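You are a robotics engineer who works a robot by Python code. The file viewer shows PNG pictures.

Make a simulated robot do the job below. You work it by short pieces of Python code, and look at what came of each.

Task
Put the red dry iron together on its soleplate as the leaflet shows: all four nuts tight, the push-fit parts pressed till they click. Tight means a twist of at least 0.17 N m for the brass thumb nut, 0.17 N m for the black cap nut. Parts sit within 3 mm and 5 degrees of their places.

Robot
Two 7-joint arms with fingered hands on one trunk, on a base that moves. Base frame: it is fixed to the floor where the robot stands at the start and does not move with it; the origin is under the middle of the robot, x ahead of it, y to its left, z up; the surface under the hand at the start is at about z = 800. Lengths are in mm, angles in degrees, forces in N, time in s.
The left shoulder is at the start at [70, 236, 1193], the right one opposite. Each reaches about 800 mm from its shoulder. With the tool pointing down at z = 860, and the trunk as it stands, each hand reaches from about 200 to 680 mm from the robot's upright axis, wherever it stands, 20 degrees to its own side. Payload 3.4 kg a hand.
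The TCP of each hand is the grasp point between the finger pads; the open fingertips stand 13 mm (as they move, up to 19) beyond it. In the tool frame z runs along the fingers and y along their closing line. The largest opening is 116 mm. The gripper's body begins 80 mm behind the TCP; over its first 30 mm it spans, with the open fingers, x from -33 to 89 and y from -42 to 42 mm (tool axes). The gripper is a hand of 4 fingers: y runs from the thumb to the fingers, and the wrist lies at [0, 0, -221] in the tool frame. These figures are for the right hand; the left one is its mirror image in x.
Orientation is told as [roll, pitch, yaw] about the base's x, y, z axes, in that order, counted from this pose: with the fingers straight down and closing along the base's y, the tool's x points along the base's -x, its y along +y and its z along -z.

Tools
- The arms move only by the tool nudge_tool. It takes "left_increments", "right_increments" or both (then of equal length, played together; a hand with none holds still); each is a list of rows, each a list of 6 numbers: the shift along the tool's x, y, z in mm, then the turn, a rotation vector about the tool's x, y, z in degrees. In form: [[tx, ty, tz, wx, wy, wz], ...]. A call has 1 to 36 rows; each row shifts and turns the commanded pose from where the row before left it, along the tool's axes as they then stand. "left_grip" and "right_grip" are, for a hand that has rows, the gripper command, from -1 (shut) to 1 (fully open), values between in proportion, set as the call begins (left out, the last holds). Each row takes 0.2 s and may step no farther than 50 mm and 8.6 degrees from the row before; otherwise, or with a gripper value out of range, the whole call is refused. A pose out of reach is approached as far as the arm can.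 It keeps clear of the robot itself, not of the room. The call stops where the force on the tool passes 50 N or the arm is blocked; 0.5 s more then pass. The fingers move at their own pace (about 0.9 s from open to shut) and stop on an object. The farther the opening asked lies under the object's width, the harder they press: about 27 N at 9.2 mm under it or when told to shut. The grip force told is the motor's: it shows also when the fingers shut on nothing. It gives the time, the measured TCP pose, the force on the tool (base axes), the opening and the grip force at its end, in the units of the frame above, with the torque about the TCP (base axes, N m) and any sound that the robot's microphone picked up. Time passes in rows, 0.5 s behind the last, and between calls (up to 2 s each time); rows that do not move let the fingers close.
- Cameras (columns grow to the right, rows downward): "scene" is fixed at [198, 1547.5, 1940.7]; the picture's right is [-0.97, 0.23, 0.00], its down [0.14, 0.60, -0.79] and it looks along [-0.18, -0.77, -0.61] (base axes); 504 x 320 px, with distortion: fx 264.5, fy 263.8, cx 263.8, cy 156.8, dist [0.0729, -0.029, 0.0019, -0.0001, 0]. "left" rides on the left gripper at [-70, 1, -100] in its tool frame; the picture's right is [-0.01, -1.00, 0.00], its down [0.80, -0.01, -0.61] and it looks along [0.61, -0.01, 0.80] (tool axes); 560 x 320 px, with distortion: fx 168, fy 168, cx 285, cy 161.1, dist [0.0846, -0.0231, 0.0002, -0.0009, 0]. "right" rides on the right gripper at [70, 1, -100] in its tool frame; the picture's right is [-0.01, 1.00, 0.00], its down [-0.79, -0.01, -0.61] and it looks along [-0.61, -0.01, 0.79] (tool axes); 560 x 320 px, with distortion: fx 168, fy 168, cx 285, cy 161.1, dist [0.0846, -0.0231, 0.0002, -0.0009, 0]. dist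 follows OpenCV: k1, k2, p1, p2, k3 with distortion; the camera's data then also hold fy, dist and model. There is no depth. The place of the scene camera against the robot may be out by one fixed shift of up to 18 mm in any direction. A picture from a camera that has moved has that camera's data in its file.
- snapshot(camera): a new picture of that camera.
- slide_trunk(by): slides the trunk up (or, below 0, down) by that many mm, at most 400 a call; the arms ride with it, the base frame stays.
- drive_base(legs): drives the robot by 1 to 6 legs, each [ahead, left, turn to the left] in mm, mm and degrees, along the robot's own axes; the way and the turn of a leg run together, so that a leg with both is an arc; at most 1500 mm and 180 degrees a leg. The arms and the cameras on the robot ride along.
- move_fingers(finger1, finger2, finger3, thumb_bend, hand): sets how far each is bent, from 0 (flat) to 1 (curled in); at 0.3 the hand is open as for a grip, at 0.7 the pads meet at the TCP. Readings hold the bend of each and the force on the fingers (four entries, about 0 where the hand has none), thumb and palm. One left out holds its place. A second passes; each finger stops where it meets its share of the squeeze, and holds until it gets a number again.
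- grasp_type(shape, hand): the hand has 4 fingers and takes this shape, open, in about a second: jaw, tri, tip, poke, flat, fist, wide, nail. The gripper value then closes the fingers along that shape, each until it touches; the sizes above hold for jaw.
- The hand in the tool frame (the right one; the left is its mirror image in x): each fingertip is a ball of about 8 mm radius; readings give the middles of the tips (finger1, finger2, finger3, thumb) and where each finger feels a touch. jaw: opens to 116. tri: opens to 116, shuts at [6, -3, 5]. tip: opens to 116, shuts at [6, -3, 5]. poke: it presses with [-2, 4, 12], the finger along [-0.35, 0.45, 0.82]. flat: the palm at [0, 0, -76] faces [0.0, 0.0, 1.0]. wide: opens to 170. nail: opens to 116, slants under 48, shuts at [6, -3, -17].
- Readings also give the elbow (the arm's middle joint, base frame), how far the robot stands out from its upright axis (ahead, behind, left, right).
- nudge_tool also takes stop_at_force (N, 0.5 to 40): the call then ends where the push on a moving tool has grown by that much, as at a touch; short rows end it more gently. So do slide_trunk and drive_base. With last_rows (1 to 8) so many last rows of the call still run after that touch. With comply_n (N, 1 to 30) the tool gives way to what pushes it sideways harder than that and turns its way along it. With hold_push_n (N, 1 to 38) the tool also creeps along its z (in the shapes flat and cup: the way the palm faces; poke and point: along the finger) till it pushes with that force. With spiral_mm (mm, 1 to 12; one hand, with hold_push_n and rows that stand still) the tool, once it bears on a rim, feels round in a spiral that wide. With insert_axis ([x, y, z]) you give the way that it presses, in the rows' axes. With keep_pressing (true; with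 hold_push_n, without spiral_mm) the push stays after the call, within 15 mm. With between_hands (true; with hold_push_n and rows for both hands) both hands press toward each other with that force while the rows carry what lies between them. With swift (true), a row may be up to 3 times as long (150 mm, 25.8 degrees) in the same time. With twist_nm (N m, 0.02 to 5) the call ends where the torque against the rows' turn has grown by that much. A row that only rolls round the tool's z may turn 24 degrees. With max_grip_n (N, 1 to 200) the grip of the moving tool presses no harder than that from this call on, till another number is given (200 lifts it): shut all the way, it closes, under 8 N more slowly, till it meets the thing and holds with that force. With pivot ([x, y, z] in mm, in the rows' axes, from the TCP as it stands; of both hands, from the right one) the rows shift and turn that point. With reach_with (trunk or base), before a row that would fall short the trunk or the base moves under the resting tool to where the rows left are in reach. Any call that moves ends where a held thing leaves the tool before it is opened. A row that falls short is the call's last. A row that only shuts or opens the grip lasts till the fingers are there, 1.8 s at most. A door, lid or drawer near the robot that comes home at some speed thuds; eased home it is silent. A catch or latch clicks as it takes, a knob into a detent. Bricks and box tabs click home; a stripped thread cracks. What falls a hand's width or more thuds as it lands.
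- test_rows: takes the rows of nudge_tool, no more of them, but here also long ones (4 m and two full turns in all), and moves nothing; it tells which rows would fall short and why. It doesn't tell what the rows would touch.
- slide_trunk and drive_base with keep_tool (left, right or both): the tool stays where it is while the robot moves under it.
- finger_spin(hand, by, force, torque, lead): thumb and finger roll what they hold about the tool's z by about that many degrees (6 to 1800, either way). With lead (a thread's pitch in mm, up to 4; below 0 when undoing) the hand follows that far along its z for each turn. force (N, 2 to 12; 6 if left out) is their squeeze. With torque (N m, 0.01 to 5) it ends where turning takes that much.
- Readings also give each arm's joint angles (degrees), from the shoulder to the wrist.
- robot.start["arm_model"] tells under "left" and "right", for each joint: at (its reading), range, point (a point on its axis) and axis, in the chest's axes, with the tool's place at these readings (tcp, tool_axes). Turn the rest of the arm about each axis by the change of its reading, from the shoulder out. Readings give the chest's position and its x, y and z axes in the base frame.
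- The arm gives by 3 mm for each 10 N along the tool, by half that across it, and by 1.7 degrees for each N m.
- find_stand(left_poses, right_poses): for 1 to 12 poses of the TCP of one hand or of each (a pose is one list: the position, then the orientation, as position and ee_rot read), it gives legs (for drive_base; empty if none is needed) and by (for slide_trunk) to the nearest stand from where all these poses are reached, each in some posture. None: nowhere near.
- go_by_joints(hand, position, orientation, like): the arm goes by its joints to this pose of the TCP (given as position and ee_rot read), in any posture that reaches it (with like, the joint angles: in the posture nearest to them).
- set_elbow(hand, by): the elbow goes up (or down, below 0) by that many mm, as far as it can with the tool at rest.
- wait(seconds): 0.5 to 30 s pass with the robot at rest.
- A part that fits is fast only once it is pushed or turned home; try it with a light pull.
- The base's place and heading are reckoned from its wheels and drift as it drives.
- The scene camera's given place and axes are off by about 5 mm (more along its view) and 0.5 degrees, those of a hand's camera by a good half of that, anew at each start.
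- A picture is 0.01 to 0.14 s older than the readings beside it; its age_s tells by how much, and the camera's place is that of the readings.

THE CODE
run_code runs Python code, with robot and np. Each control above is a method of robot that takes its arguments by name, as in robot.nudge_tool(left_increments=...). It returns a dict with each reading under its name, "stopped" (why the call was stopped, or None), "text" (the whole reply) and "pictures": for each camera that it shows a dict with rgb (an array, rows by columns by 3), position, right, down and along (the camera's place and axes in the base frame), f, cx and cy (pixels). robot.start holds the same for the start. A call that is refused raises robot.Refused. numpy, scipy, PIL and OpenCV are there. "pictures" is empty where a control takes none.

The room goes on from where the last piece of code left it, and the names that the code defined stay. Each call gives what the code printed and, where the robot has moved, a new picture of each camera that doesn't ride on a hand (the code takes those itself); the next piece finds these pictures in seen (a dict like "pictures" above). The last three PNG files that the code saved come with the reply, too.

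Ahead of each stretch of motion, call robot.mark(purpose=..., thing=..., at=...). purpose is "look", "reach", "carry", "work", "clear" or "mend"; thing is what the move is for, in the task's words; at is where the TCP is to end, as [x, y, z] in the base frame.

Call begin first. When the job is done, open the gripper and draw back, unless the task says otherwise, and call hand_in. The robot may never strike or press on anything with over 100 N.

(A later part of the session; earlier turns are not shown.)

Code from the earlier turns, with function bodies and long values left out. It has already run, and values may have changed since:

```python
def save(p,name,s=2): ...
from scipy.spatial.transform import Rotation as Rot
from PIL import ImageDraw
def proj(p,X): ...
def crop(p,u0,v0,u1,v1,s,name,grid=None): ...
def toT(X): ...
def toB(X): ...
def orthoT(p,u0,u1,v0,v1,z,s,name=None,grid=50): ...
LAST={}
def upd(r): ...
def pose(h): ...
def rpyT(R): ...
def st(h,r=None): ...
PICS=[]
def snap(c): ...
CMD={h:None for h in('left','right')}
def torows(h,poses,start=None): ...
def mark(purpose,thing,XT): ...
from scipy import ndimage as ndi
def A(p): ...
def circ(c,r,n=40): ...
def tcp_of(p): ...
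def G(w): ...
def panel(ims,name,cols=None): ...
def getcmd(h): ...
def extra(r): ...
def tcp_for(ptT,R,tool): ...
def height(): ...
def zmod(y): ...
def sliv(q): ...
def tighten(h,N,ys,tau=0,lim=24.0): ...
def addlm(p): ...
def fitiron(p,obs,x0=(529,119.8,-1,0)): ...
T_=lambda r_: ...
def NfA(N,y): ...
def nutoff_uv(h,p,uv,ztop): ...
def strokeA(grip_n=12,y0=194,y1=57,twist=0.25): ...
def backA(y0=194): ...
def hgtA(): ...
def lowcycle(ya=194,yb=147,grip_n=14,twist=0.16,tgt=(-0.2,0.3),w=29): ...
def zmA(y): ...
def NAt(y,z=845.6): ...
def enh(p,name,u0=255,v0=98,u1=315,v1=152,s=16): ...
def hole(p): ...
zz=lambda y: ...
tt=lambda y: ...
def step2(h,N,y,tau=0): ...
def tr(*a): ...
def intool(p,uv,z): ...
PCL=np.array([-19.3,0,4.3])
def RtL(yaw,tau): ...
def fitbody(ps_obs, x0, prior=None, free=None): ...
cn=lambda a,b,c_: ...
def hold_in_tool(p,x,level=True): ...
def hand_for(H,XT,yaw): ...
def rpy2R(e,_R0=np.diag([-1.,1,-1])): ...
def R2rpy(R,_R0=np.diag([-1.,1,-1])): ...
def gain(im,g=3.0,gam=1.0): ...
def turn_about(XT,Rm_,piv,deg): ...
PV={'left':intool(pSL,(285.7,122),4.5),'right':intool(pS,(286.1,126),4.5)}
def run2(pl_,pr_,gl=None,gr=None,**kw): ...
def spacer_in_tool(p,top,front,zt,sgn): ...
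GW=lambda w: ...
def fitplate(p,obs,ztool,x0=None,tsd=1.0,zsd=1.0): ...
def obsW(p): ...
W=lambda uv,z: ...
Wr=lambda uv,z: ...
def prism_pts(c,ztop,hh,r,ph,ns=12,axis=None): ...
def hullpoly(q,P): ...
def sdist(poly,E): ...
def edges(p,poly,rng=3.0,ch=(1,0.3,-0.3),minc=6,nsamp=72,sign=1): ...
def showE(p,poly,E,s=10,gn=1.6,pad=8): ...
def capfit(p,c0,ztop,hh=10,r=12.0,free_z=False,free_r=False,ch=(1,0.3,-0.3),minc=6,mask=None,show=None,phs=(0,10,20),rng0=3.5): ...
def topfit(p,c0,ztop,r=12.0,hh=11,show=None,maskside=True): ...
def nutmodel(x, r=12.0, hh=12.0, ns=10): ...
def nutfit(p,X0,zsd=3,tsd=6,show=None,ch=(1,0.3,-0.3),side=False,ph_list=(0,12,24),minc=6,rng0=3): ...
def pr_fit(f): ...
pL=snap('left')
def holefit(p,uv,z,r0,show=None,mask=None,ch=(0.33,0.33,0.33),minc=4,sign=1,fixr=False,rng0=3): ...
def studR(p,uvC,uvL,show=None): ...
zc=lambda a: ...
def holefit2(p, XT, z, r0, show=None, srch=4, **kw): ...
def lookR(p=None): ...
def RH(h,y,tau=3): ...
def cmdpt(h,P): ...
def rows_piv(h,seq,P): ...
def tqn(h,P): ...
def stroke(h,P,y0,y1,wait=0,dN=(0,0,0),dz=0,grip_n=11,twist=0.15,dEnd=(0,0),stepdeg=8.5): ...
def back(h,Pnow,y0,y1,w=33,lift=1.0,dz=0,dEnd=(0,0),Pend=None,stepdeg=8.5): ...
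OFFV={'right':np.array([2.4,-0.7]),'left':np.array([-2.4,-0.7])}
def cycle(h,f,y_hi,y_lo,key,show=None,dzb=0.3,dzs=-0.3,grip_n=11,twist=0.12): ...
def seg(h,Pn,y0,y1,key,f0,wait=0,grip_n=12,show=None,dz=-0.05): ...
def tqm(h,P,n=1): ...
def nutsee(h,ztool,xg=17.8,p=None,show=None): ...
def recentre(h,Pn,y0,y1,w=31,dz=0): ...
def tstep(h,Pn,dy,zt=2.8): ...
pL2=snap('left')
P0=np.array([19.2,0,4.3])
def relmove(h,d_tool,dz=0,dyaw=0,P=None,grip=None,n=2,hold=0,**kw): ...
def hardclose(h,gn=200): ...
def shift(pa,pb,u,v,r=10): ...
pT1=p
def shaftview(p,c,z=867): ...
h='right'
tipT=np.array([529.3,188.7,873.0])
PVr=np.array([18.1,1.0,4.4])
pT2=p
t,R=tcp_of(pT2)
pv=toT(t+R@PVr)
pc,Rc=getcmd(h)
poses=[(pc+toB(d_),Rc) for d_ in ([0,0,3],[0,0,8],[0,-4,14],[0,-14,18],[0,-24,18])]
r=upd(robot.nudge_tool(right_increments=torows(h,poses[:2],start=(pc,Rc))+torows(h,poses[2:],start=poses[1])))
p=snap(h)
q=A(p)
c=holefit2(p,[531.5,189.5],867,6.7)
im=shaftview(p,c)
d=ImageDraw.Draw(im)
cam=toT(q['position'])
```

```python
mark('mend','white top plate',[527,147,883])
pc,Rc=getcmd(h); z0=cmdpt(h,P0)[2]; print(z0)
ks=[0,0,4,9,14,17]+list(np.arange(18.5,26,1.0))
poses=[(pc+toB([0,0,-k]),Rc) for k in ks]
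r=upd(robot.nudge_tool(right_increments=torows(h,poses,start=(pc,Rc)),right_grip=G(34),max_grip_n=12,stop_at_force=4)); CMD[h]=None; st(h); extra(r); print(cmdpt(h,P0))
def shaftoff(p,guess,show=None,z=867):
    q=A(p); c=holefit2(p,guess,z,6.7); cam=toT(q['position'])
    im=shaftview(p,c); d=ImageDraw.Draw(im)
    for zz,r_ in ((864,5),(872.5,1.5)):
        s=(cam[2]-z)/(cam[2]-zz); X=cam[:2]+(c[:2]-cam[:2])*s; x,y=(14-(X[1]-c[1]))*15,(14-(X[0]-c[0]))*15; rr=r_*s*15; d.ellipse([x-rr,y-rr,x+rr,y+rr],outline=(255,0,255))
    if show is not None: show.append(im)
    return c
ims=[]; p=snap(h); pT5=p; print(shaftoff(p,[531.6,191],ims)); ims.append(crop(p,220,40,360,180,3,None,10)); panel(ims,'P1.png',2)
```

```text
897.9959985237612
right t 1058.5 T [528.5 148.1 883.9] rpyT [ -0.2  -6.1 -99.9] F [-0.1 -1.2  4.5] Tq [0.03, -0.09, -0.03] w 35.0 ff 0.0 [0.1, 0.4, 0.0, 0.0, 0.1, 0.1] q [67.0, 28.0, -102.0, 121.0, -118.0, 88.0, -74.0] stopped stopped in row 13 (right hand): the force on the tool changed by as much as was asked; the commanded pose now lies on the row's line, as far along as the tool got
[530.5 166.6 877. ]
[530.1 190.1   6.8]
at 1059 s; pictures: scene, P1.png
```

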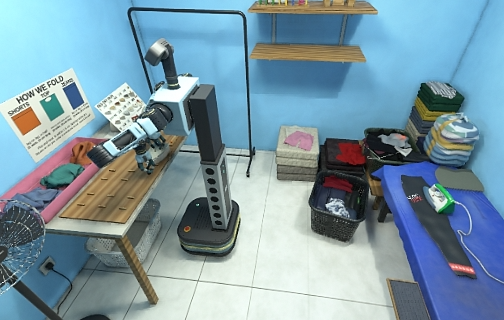

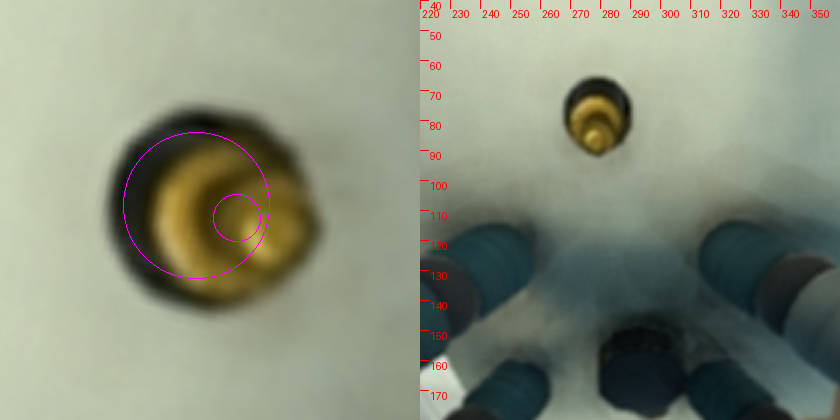

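```python
pc,Rc=getcmd(h); poses=[(pc+toB(d_),Rc) for d_ in ([0,0,0],[0,0,0],[0,0,-1.0],[0,0,-1.8],[-0.6,-0.9,-1.8],[-1.3,-1.9,-1.8],[-1.3,-1.9,-1.8])]
r=upd(robot.nudge_tool(right_increments=torows(h,poses,start=(pc,Rc)),right_grip=G(40))); CMD[h]=None; st(h); extra(r)
ims=[]; p=snap(h); pT6=p; print(shaftoff(p,[530,189],ims)); ims.append(crop(p,220,40,360,180,3,None,10)); panel(ims,'P1.png',2)
```

```text
right t 1061.1 T [525.9 146.1 884.3] rpyT [ -0.1  -5.8 -99.9] F [ 0.  -0.1  2.3] Tq [0.02, 0.01, -0.03] w 40.3 ff 0.0 [0.7, 0.0, 0.0, 0.0, 0.6, 0.0] q [67.0, 29.0, -102.0, 121.0, -118.0, 88.0, -74.0] stopped None
  | heard: pop
[531.3 190.4   6.8]
at 1061 s; pictures: scene, P1.png
```

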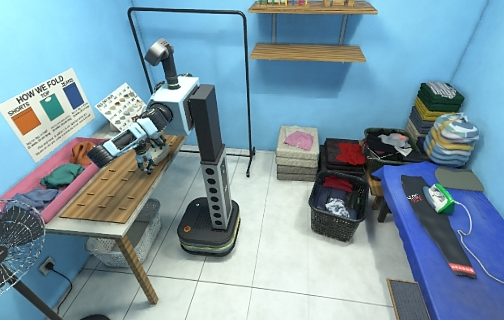

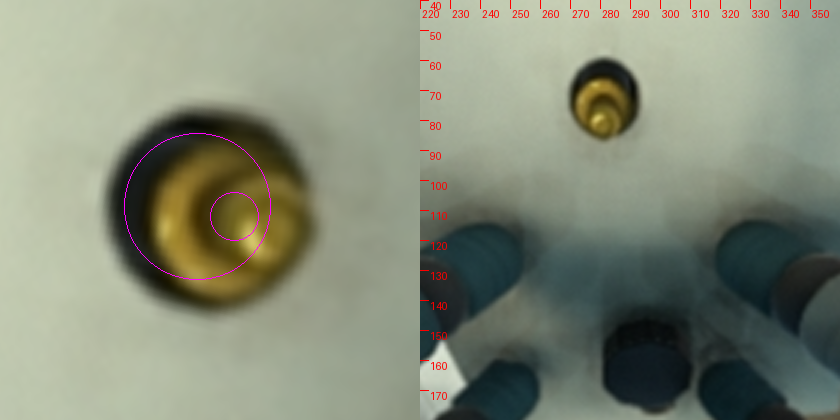

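```python
pL6=snap('left'); save(pL6,'l.png',3)
ims=[]
for p,c in ((pL,(531.5,290)),(pL2,(535,300)),(pL6,(535,300))):
    ims.append(orthoT(A(p),c[0]-35,c[0]+20,c[1]-35,c[1]+20,866,10,None,grid=10)); print(toT(A(p)['position']))
panel(ims,'P1.png',3)
```

```text
[546.5 308.  949.2]
[545.7 307.2 947.9]
[550.2 318.1 955.8]
at 1063 s; pictures: l.png, P1.png
```

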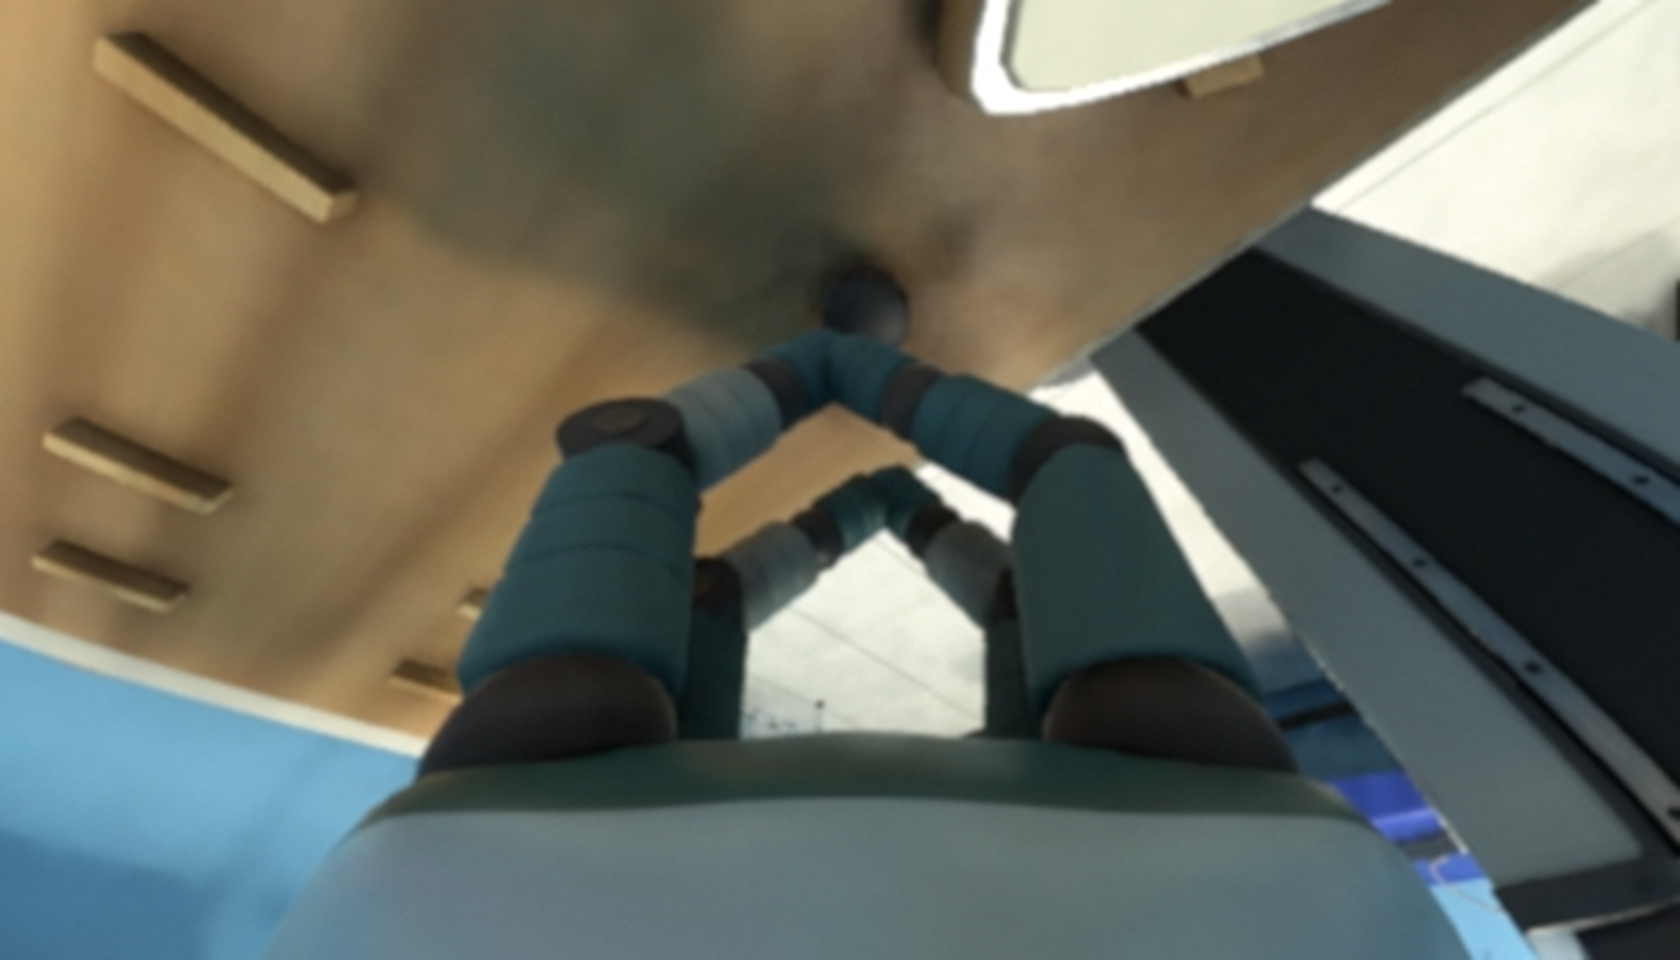

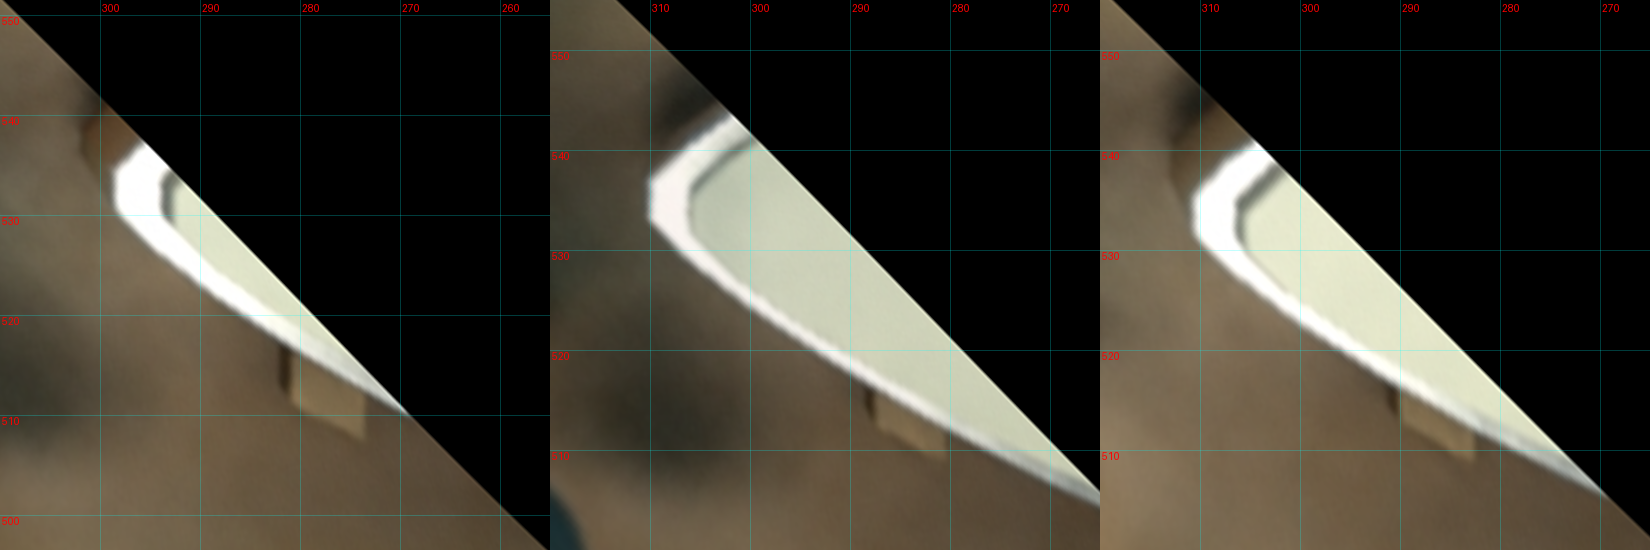

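```python
pc,Rc=getcmd(h); poses=[(pc+toB(d_),Rc) for d_ in ([0,0,-1.5],[0,0,-3],[0,0,-4],[-0.6,-1.0,-4],[-1.3,-2.1,-4],[-1.3,-2.1,-4],[-1.3,-2.1,-4])]
r=upd(robot.nudge_tool(right_increments=torows(h,poses,start=(pc,Rc)))); CMD[h]=None; st(h); extra(r); print(toT(LAST['right_mean force']))
ims=[]; p=snap(h); pT7=p; print(shaftoff(p,[530,189],ims)); ims.append(crop(p,220,40,360,180,3,None,10)); pL7=snap('left'); c=(535,300); ims.append(orthoT(A(pL7),c[0]-22,c[0]+20,c[1]-22,c[1]+20,866,10,None,grid=10)); panel(ims,'P1.png',3)
```

```text
right t 1067.5 T [524.5 145.  882.5] rpyT [  0.2  -5.4 -99.9] F [-0.3 -2.8 13.6] Tq [0.29, -0.05, -0.03] w 40.6 ff 0.0 [0.0, 0.2, 0.0, 0.0, 0.1, 0.0] q [67.0, 29.0, -102.0, 122.0, -118.0, 87.0, -73.0] stopped None
[-0.2 -1.8 17.8]
[531.2 190.5   6.8]
at 1068 s; pictures: scene, P1.png
```

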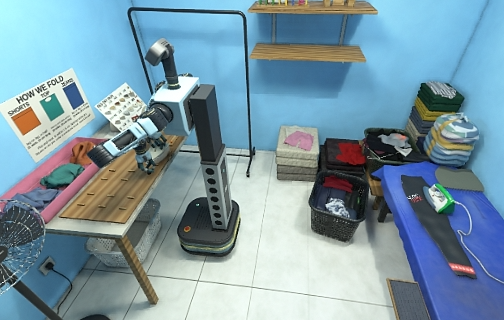

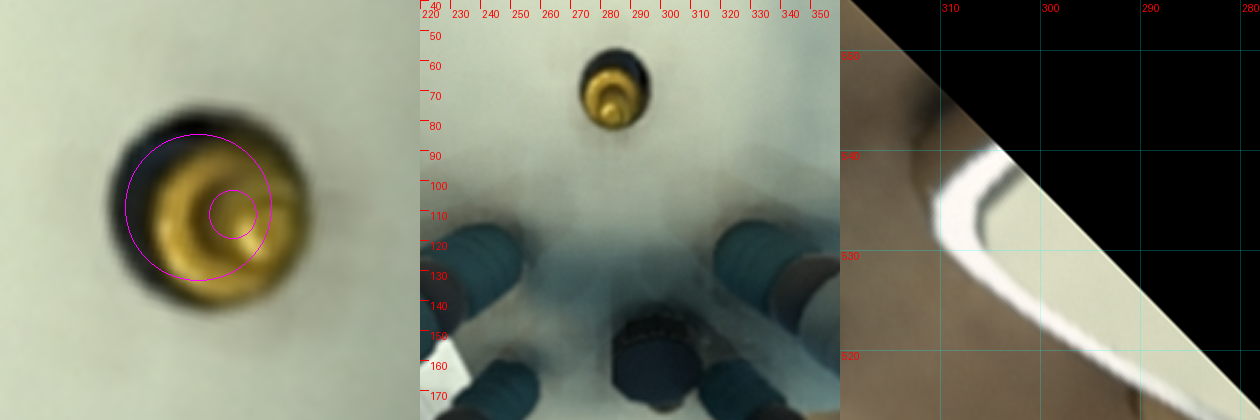

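```python
mark('mend','white top plate',[525,338,876])
pc,Rc=getcmd('right'); pcl,Rcl=getcmd('left')
pr_=[(pc+toB(d_),Rc) for d_ in ([0,0,2],[0,0,5],[0,0,10],[1,-2,16],[2,-6,20],[3,-9,21])]
RLn=RtL(-45,3); X1=toB(tcp_for([538.5,325,871],RLn,PCL)); pa=pose('left')[0]; dd=X1-pa
pl_=[(pcl+dd*[a_,a_,b_],Rcl) for a_,b_ in ((0.05,0.3),(0.25,0.65),(0.5,0.9),(0.75,1),(0.92,1),(1,1))]
a=dict(left_increments=torows('left',pl_,start=(pcl,Rcl)),right_increments=torows('right',pr_,start=(pc,Rc)))
tx=robot.test_rows(**a)['text']; assert tx.startswith('every row'),tx
r=upd(robot.nudge_tool(**a)); CMD['left']=None; CMD['right']=None; st('left'); st('right'); extra(r)
ims=[]; p=snap('right'); print(shaftoff(p,[531,190],ims)); pL7=snap('left'); ims.append(gain(crop(pL7,236,60,336,160,4.2,None,10),1.2)); ims.append(orthoT(A(pL7),512,554,295,337,868,10,None,grid=10)); panel(ims,'P1.png',3); print(toT(tcp_of(pL7)[0]+tcp_of(pL7)[1]@PV['left']))
```

```text
left t 1069.2 T [526.2 337.8 875.1] rpyT [  0.   3. -45.] F [-1.3 -0.6  0. ] Tq [-0.02, 0.02, 0.01] w 0.1 ff 15.0 [0.0, 0.1, 0.1, 0.1, 0.0, 0.0] q [70.0, 45.0, -107.0, 129.0, -119.0, 78.0, -45.0] stopped None
right t 1069.2 T [528.6 134.3 899.9] rpyT [ -0.1  -6.1 -99.9] F [-0.2  0.  -0.1] Tq [0.01, -0.02, 0.03] w 39.8 ff 0.0 [0.0, 0.0, 0.0, 0.1, 0.0, 0.0] q [69.0, 31.0, -101.0, 124.0, -116.0, 89.0, -74.0] stopped None
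[531.7 190.7   6.8]
[537.6 326.9 871.7]
at 1069 s; pictures: scene, P1.png
```

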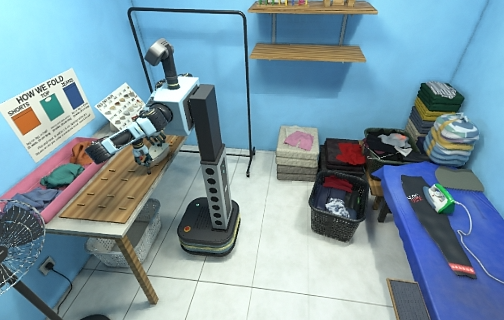

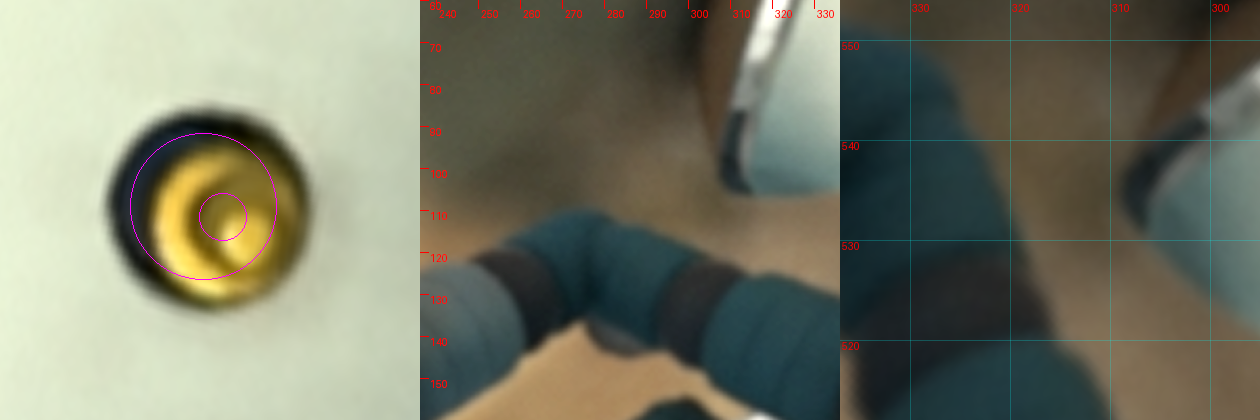

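```python
def wmove(h,d,n=1,hold=0,grip=None,**kw):
    pc,Rc=getcmd(h); poses=[(pc+toB(np.array(d,float))*k/n,Rc) for k in range(1,n+1)]; a={h+'_increments':torows(h,poses+[poses[-1]]*hold,start=(pc,Rc))}
    if grip is not None: a[h+'_grip']=grip
    r=upd(robot.nudge_tool(**a,**kw)); CMD[h]=None; st(h); extra(r); return r
def ringoff(p,guess,show):
    q=A(p); c=holefit2(p,guess,867,6.7); best=None; a=p['rgb'].astype(np.float32); g=a[...,0]-a[...,2]
    for du in np.arange(-2.5,2.6,0.1):
        for dv in np.arange(-2.5,2.6,0.1):
            cc=[c[0]+du,c[1]+dv,866.5]; wi=proj(q,toB(circ(cc,4.3,33)[:-1])); wo=proj(q,toB(circ(cc,5.5,33)[:-1]))
            s=np.mean(ndi.map_coordinates(g,[wi[:,1],wi[:,0]],order=1)-ndi.map_coordinates(g,[wo[:,1],wo[:,0]],order=1))
            if best is None or s>best[0]: best=(s,du,dv)
    im=shaftview(p,c); d=ImageDraw.Draw(im); x,y=(14-best[2])*15,(14-best[1])*15; d.ellipse([x-75,y-75,x+75,y+75],outline=(255,0,255)); show.append(im)
    print('hole',c,'shaft off',round(best[1],2),round(best[2],2)); return np.array(best[1:])
wmove('left',[-5.5,-11,-1],n=3,stop_at_force=2.5)
def both():
    ims=[]; p=snap('right'); o=ringoff(p,[531,190],ims); pl=snap('left'); ims.append(gain(crop(pl,246,70,326,150,5.25,None,10),1.4)); ims.append(orthoT(A(pl),512,554,290,332,868,10,None,grid=10)); panel(ims,'P1.png',3); return o
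o=both()
```

```text
left t 1070.2 T [520.7 328.8 875.5] rpyT [  0.   3. -45.] F [-0.5  0.6 -0.5] Tq [0.0, 0.02, 0.01] w 0.1 ff 14.5 [0.1, 0.0, 0.1, 0.0, 0.1, 0.1] q [70.0, 42.0, -107.0, 128.0, -119.0, 79.0, -43.0] stopped None
hole [531.7 190.7   6.8] shaft off -0.9 -1.0
at 1070 s; pictures: scene, P1.png
```

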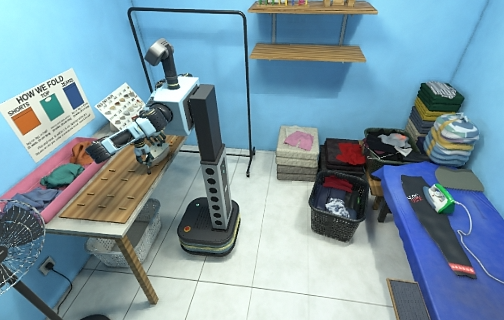

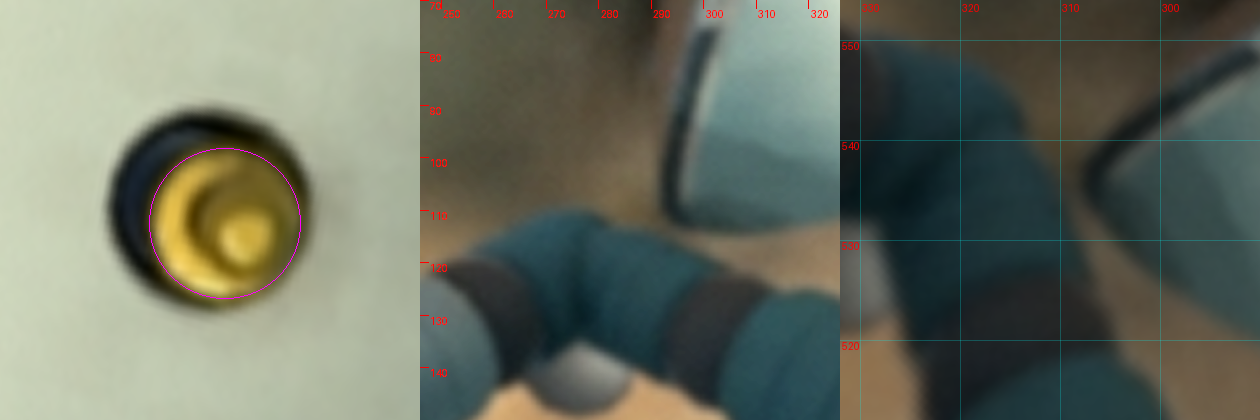

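```python
wmove('left',[-0.5,-5,0],n=3,stop_at_force=3); o=both()
for k in range(3):
    if o[1]>-0.45 or LAST['stopped']: break
    wmove('left',[-0.2,-1.1,0],n=1,stop_at_force=3); o=both()
```

```text
left t 1071.5 T [520.9 322.7 875.2] rpyT [ -0.1   2.9 -45. ] F [-0.2 -0.6  0.3] Tq [0.02, 0.01, -0.06] w 0.1 ff 15.0 [0.0, 0.0, 0.0, 0.0, 0.0, 0.0] q [69.0, 41.0, -107.0, 128.0, -119.0, 79.0, -43.0] stopped None
hole [531.5 189.8   6.7] shaft off -0.6 -0.6
left t 1072.4 T [519.1 321.7 874.3] rpyT [ -0.1   3.  -45. ] F [0.3 0.5 0.3] Tq [-0.03, 0.01, 0.03] w 0.1 ff 14.9 [0.1, 0.1, 0.0, 0.0, 0.0, 0.0] q [69.0, 41.0, -107.0, 128.0, -120.0, 79.0, -42.0] stopped None
hole [531.4 188.7   6.7] shaft off -0.4 -0.2
at 1072 s; pictures: scene, P1.png
```

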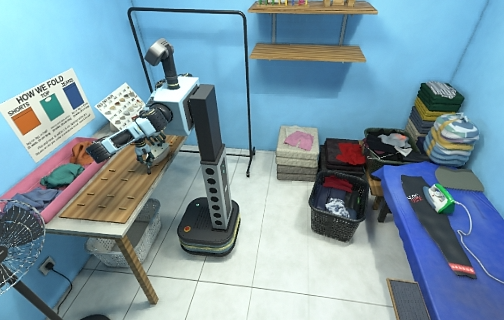

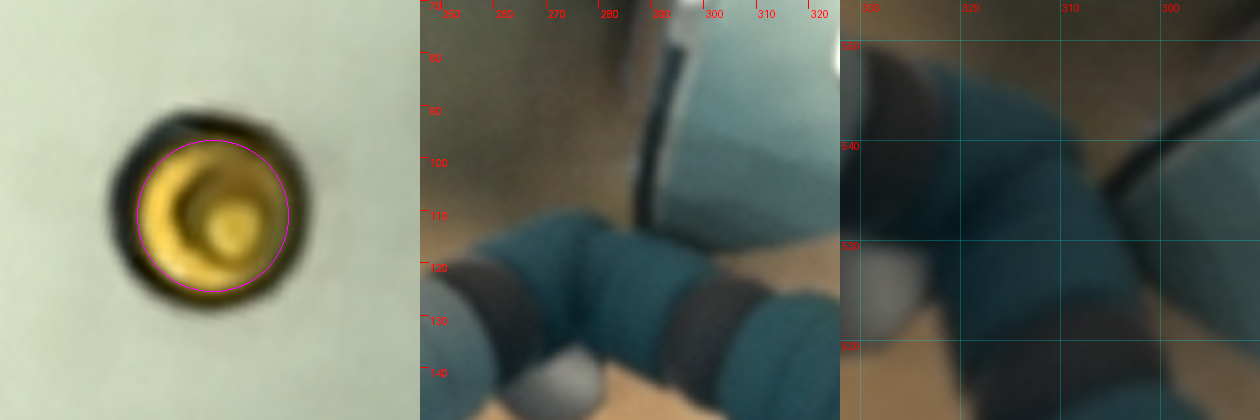

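```python
h='right'; p=[q for q in PICS[-3:] if q['cam']=='right'][-1]; t,R=tcp_of(p)
d=np.array([531.1,188.6,889.3])-toT(t+R@PVr); print(d)
mark('mend','blue thermostat',toT(t)+d)
pc,Rc=getcmd('right'); pcl,Rcl=getcmd('left')
pr_=[(pc+toB(d*[a_,a_,b_])+[0,0,c_],Rc) for a_,b_,c_ in ((0.1,0,1),(0.35,0,2),(0.65,0,2),(0.9,0.3,0),(1,0.7,0),(1,1,0),(1,1,0))]
X1=toB(tcp_for([512.5,352,850],RLn,PCL)); dd=X1-pose('left')[0]
pl_=[(pcl+dd*[a_,a_,b_]+toB([0,c_,0]),Rcl) for a_,b_,c_ in ((0.0,0,6),(0.25,0,8),(0.55,0.1,6),(0.8,0.35,3),(0.95,0.65,0),(1,0.9,0),(1,1,0))]
a=dict(left_increments=torows('left',pl_,start=(pcl,Rcl)),right_increments=torows('right',pr_,start=(pc,Rc)))
tx=robot.test_rows(**a)['text']; assert tx.startswith('every row'),tx
r=upd(robot.nudge_tool(**a,right_grip=-1,max_grip_n=15)); CMD['left']=None; CMD['right']=None; st('left'); st('right'); extra(r)
p=snap(h); c=holefit(p,proj(A(p),toB([531.4,188.7,867])),867,6.7,mask=lambda E:E[:,1]<111); t,R=tcp_of(p); pv=toT(t+R@PVr); d=np.r_[c[:2]+[-0.3,-0.2]-pv[:2],0]; print(c,pv,d,LAST['right_fingertips'])
gain(crop(p,246,70,326,150,6,None,5),1.3).save('P1.png')
```

```text
[ 0.4 37.7 -3. ]
left t 1074.5 T [499.4 363.7 855.7] rpyT [ -0.1   3.  -45. ] F [ 0.1 -0.2 -0.9] Tq [0.02, -0.0, 0.03] w 0.1 ff 15.1 [0.0, 0.0, 0.1, 0.0, 0.0, 0.1] q [67.0, 50.0, -111.0, 132.0, -126.0, 76.0, -45.0] stopped None
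right t 1074.5 T [529.9 173.5 895.7] rpyT [ -0.2  -6.3 -99.8] F [ 0.5 -0.2  0.5] Tq [-0.02, -0.01, 0.0] w 0.2 ff 14.8 [0.1, 0.0, 0.0, 0.1, 0.1, 0.0] q [68.0, 23.0, -100.0, 118.0, -115.0, 90.0, -72.0] stopped None
[531.4 187.9   6.8] [532.2 188.9 889.1] [-1.1 -1.2  0. ] [[19.0, 6.9, 3.7], [-19.0, 3.8, 3.6], [-18.7, -6.4, 5.0], [18.4, -4.1, 3.7]]
at 1074 s; pictures: scene, P1.png
```

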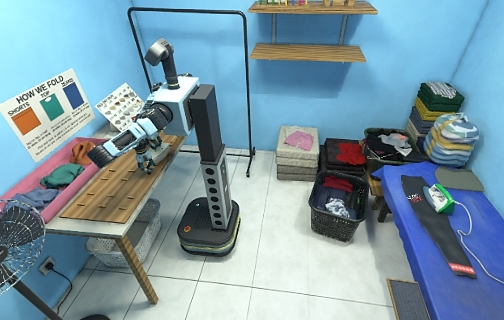

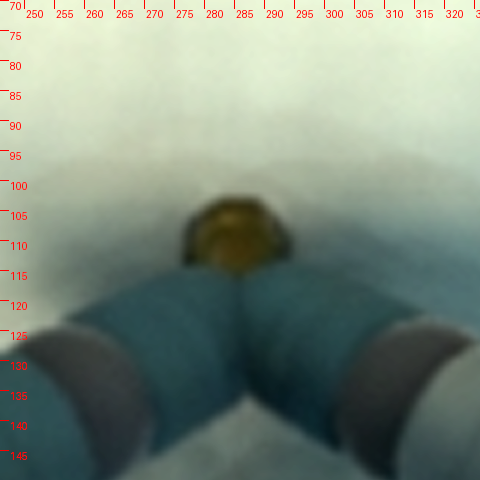

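```python
pc,Rc=getcmd(h); d2=d*0.8; poses=[(pc+toB(d2+[0,0,-k]),Rc) for k in (2,4,6,7,8,9,10,11,12,13,14,15,16,17)]
r=upd(robot.nudge_tool(right_increments=torows(h,poses,start=(pc,Rc)),stop_at_force=15)); CMD[h]=None; st(h); extra(r); print(LAST['right_fingertips'],cmdpt(h,P0))
```

```text
right t 1077.4 T [527.6 171.9 887.6] rpyT [   0.    -5.5 -100. ] F [0.8 0.2 4. ] Tq [0.05, -0.02, -0.02] w 0.2 ff 15.1 [0.0, 0.0, 0.0, 0.0, 0.1, 0.0] q [67.0, 24.0, -101.0, 118.0, -116.0, 88.0, -72.0] stopped stopped in row 12 (right hand): the force on the tool changed by as much as was asked; the commanded pose now lies on the row's line, as far along as the tool got
  | heard: snap
[[18.9, 5.1, 2.7], [-19.4, 4.1, 3.7], [-18.7, -6.4, 5.0], [19.4, -2.1, 2.6]] [530.2 190.2 881.7]
at 1077 s; pictures: scene
```

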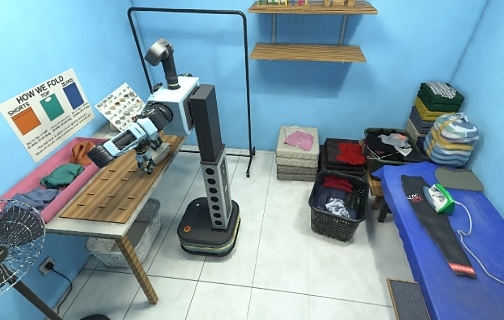

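```python
mark('reach','black cap nut',[527,111,890])
pc,Rc=getcmd(h); ds=([0,0,3],[0,0,8],[0,-4,14],[0,-18,17],[0,-36,17],[0,-51,15],[0,-59,11],[0,-60.5,6])
poses=[(pc+toB(d_),Rc) for d_ in ds]
r=upd(robot.nudge_tool(right_increments=torows(h,poses[:2],start=(pc,Rc)))); extra(r)
r=upd(robot.nudge_tool(right_increments=torows(h,poses[2:],start=poses[1]),right_grip=G(33))); CMD[h]=None; st(h); extra(r)
ims=[]; f=nutsee(h,12.0,xg=17,show=ims); o=ringoff(f['p'],[531,188.5],ims); panel([ims[0],ims[1].resize((450,450))],'P1.png',2); pr_fit(f)
```

```text
right t 1080.0 T [528.8 111.4 894. ] rpyT [  0.   -5.7 -99.9] F [ 0.7 -0.6 -0.5] Tq [0.0, 0.0, 0.01] w 33.0 ff 0.1 [0.1, 0.0, 0.0, 0.0, 0.1, 0.1] q [69.0, 37.0, -102.0, 127.0, -118.0, 87.0, -76.0] stopped None
   nut tool [18.7, 0.7, 13.5] tilt [-0.5, -0.7] phase 9.8 rel 1.6 0.012 75
hole [530.2 190.    7.4] shaft off -0.5 -1.8
top [529.6, 126.4, 878.3] tilt [-0.5, -0.7] ph 9.8 bottom [529.7, 126.3, 866.3] | tool top [18.7, 0.7, 13.5] bot [19.8, 0.9, 25.4] 0.012
at 1080 s; pictures: scene, P1.png
```

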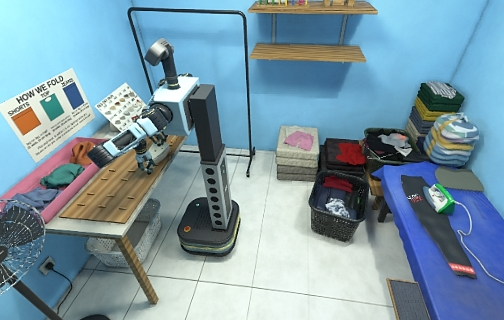

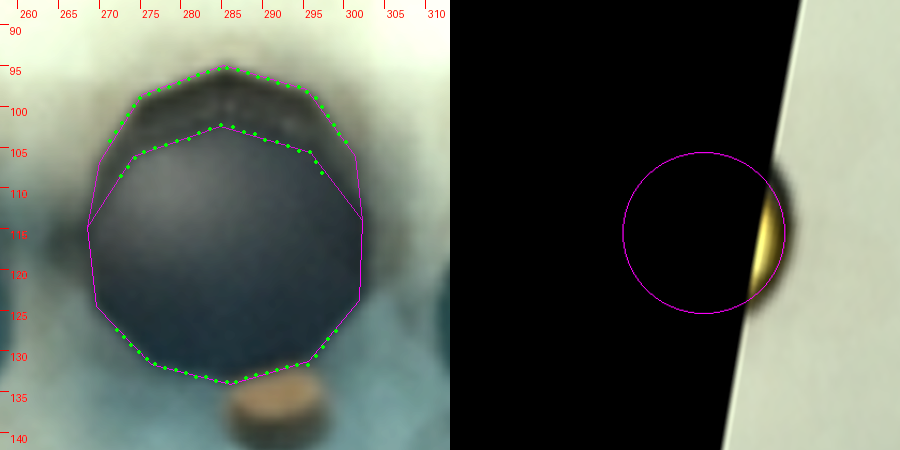

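```python
relmove(h,[0.6,-0.2],dz=-9.6,dyaw=2.5,n=4)
ims=[]; f=nutsee(h,3.8,xg=17,show=ims); print(proj(A(f['p']),toB(f['x'][:3]))); panel(ims+[gain(crop(f['p'],236,80,336,180,4.5,None,10),1.5)],'P1.png',2)
```

```text
right t 1081.3 T [529.1 111.6 885. ] rpyT [ -0.1  -6.1 -97.7] F [ 0.2 -0.  -0.6] Tq [-0.03, 0.01, 0.04] w 33.0 ff 0.1 [0.0, 0.0, 0.0, 0.0, 0.1, 0.0] q [68.0, 36.0, -103.0, 126.0, -119.0, 86.0, -78.0] stopped None
   nut tool [16.2, 1.7, 4.0] tilt [-0.9, -1.1] phase 8.6 rel 34.2 0.011 77
[287.1 129. ]
at 1081 s; pictures: scene, P1.png
```

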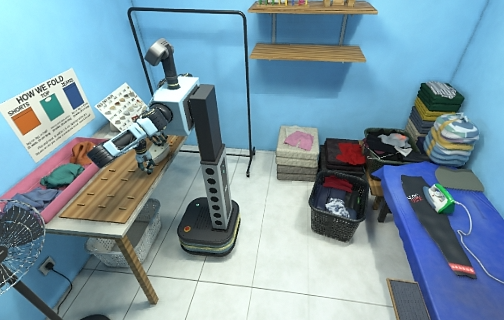

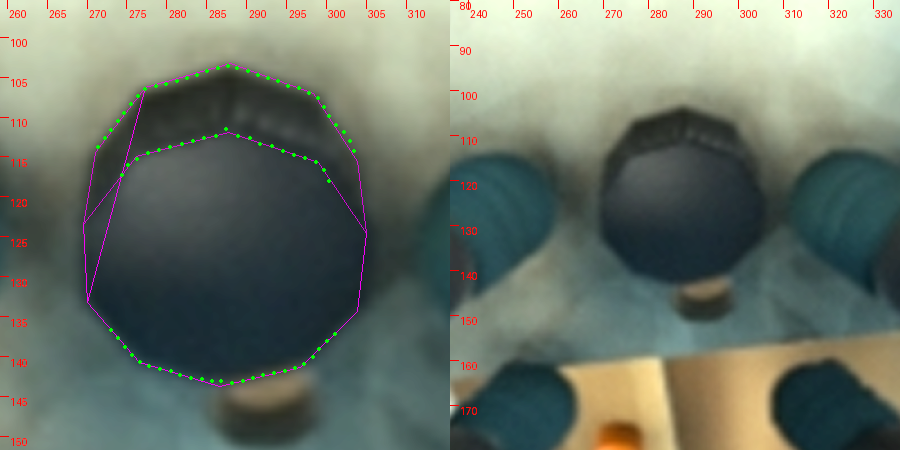

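```python
relmove(h,[-1.0,0.6],dz=-0.4,n=1)
f=nutsee(h,3.6,xg=17.3); v0=proj(A(f['p']),toB(f['x'][:3])); print(v0)
assert abs(v0[1]-127.3)<1.3
hardclose(h); ims=[]; f=nutsee('right',3.4,xg=17.3,show=ims); print(proj(A(f['p']),toB(f['x'][:3])))
panel(ims+[gain(crop(f['p'],236,80,336,180,4.5,None,10),1.5)],'P1.png',2)
```

```text
right t 1081.8 T [529.5 110.5 886.3] rpyT [ -0.1  -6.  -97.6] F [-0.3  0.1  0.4] Tq [0.04, -0.0, -0.01] w 33.0 ff 0.1 [0.0, 0.0, 0.0, 0.0, 0.1, 0.0] q [68.0, 36.0, -103.0, 126.0, -119.0, 86.0, -79.0] stopped None
   nut tool [17.1, 1.6, 3.5] tilt [-1.0, -0.3] phase 8.3 rel 33.8 0.012 79
[287.  128.1]
right t 1084.0 T [529.6 110.3 886.2] rpyT [ -0.1  -6.  -97.6] F [1.  0.3 0.2] Tq [0.01, 0.0, -0.02] w 15.3 ff 0.2 [0.1, 0.0, 0.0, 0.0, 0.0, 0.1] q [68.0, 36.0, -104.0, 126.0, -119.0, 86.0, -79.0] stopped None
meanF [-0.4 -0.2  0.7] None [[18.8, 21.1, 4.8], [-18.4, 7.1, 5.2], [-18.4, -6.9, 5.2], [17.9, -19.0, 4.0]]
   nut tool [17.7, 1.4, 3.3] tilt [-0.7, -1.0] phase 8.5 rel 34.0 0.014 73
[286.6 127.4]
at 1084 s; pictures: scene, P1.png
```

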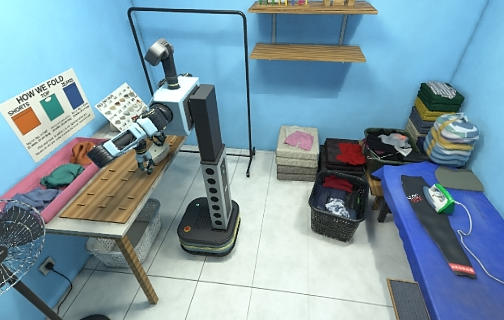

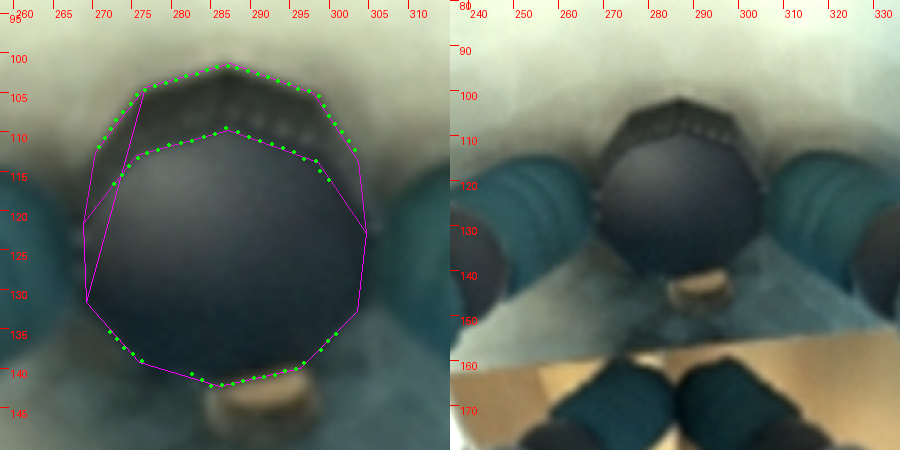

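```python
LAST.pop('right_touch',None); r=upd(robot.wait(seconds=0.8)); st(h); extra(r); print(toT(LAST['right_mean force']),LAST.get('right_touch'),LAST['right_fingertips'])
ims=[]; f=nutsee('right',3.4,xg=17.3,show=ims); print(proj(A(f['p']),toB(f['x'][:3])))
panel(ims+[gain(crop(f['p'],236,80,336,180,4.5,None,10),1.5)],'P1.png',2)
```

```text
right t 1085.2 T [528.8 110.3 882.7] rpyT [ -0.1  -6.2 -97.5] F [-1.8 -0.3 -0.3] Tq [-0.07, 0.12, -0.07] w 13.4 ff 26.9 [23.4, 0.1, 0.1, 0.0, 23.8, 0.0] q [68.0, 36.0, -104.0, 126.0, -119.0, 86.0, -78.0] stopped None
[-0.3 -1.   0.3] [[19.9, 12.2, 3.1], None, None, [19.2, -11.1, 1.9]] [[19.3, 16.8, 3.7], [-19.0, -7.9, -4.1], [-18.8, -12.0, 8.3], [18.0, -16.0, 2.5]]
   nut tool [19.4, 1.3, 2.2] tilt [-1.0, -0.4] phase 9.8 rel 35.2 0.016 73
[286.4 125.8]
at 1085 s; pictures: scene, P1.png
```

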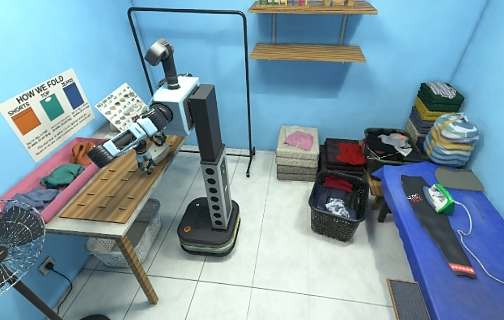

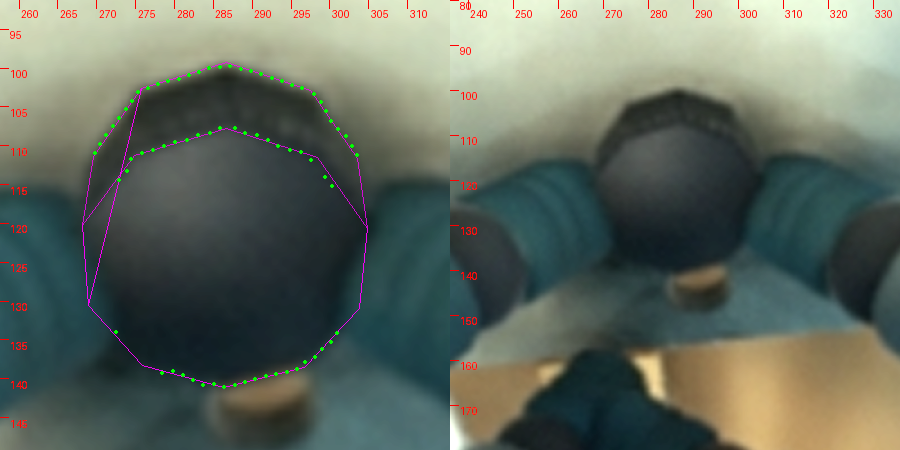

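```python
mark('work','black cap nut',toT(pose(h)[0]))
def tstep(h,Pn,dy,zt,xg):
    pc,Rc=getcmd(h); Rn_=Rot.from_euler('z',-dy,degrees=True).as_matrix()@Rc
    rows=torows(h,[(pc+Rc@Pn-Rn_@Pn,Rn_)]*1,start=(pc,Rc)); LAST.pop(h+'_touch',None)
    r=upd(robot.nudge_tool(**{h+'_increments':rows})); CMD[h]=None; extra(r); t,R=pose(h); r_=R@Pn/1000; Fm=np.array(LAST[h+'_force'])
    T0=float((np.array(LAST[h+'_torque'])-np.cross(r_,Fm))[2])
    print('t',LAST['clock'],'yaw',round(rpyT(R)[2],1),'torque',round(T0,3),'F',toT(Fm),'ff',LAST[h+'_finger forces'],LAST.get(h+'_touch'),r['stopped'])
    f=nutsee(h,zt,xg=xg); f['F']=Fm; return T0,f
def letgo(h,w=31):
    r=upd(robot.nudge_tool(**{h+'_increments':[[0]*6],h+'_grip':G(w)})); CMD[h]=None; st(h); extra(r)
Pn=np.r_[f['top_tool'][:2]+OFFV[h],4.3]; log=[]
for k in range(5):
    T0,f=tstep(h,Pn,3.5,2.2,abs(f['top_tool'][0])); log.append(T0)
    if abs(f['top_tool'][0])>21.3 or np.hypot(*f['F'][:2])>7 or T0>0.23: break
letgo(h); ims=[]; f=nutsee(h,3.2,xg=abs(f['top_tool'][0]),show=ims); panel(ims+[gain(crop(PICS[-2],236,80,336,180,4.5,None,10),1.5)],'P1.png',2)
```

```text
t 1086.3 yaw -100.9 torque 0.063 F [-0.7 -1.6 -1.9] ff [23.6, 0.1, 0.0, 0.0, 23.4, 0.0] [[17.9, 12.2, 2.2], None, None, [18.7, -11.9, 2.2]] None
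   nut tool [19.9, 1.1, 2.1] tilt [-1.0, -0.4] phase 9.0 rel 1.9 0.015 71
t 1088.0 yaw -104.5 torque 0.114 F [-1.6 -8.4  0. ] ff [23.3, 0.0, 0.0, 0.0, 24.6, 0.0] [[20.1, 11.5, 2.0], None, None, [18.9, -11.6, 2.6]] None
   nut tool [22.2, 0.3, 1.6] tilt [-1.0, -0.7] phase 9.0 rel 5.4 0.021 73
right t 1092.8 T [526.3 105.4 882.4] rpyT [  -0.1   -6.3 -104.6] F [ 0.1  0.8 -0.1] Tq [0.01, -0.03, 0.01] w 25.2 ff 0.1 [0.0, 0.1, 0.1, 0.0, 0.5, 0.0] q [67.0, 38.0, -103.0, 126.0, -119.0, 86.0, -72.0] stopped None
   nut tool [25.1, -0.0, 2.5] tilt [-0.6, -1.8] phase 6.6 rel 3.4 0.012 16
at 1093 s; pictures: scene, P1.png
```

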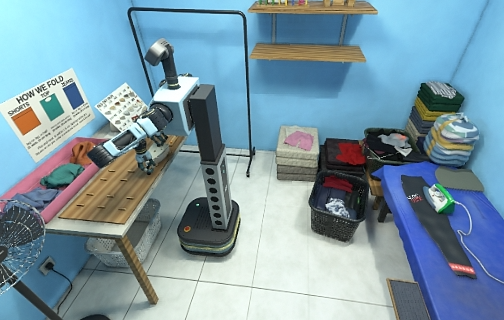

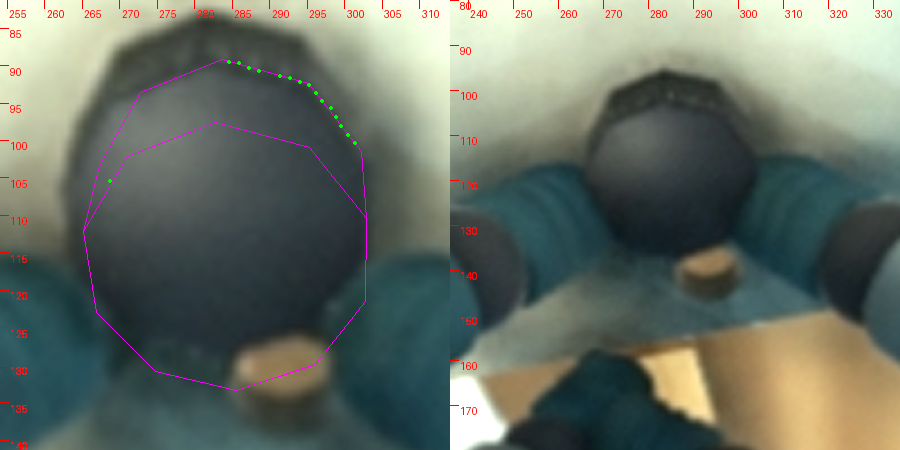

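```python
ims=[]; p=snap(h); f=nutsee(h,2.8,xg=29.5,p=p,show=ims); pr_fit(f); pl=snap('left')
print('board shift (left cam px)',shift(pL6,pl,408,25,8),shift(pL6,pl,70,40,12))
ims.append(gain(crop(p,236,70,336,170,4.5,None,10),1.4)); panel(ims,'P1.png',2); save(pl,'l.png',2); print(LAST['right_bend'],LAST['right_fingertips'])
```

```text
nut tool [29.9, -0.1, 0.6] tilt [-0.0, -1.1] phase 8.0 rel 4.7 0.02 79
top [531.4, 133.3, 878.5] tilt [-0.0, -1.1] ph 8.0 bottom [531.6, 133.3, 866.5] | tool top [29.9, -0.1, 0.6] bot [31.2, 0.1, 12.5] 0.02
board shift (left cam px) (np.float64(7.0), np.float64(7.75), 0.98) (np.float64(-7.75), np.float64(5.75), 0.99)
[0.66, 0.67, 0.67, 0.61] [[18.5, 14.7, 1.9], [-19.1, 14.1, 2.2], [-18.9, -13.1, 1.5], [18.0, -18.6, 3.0]]
at 1097 s; pictures: P1.png, l.png
```

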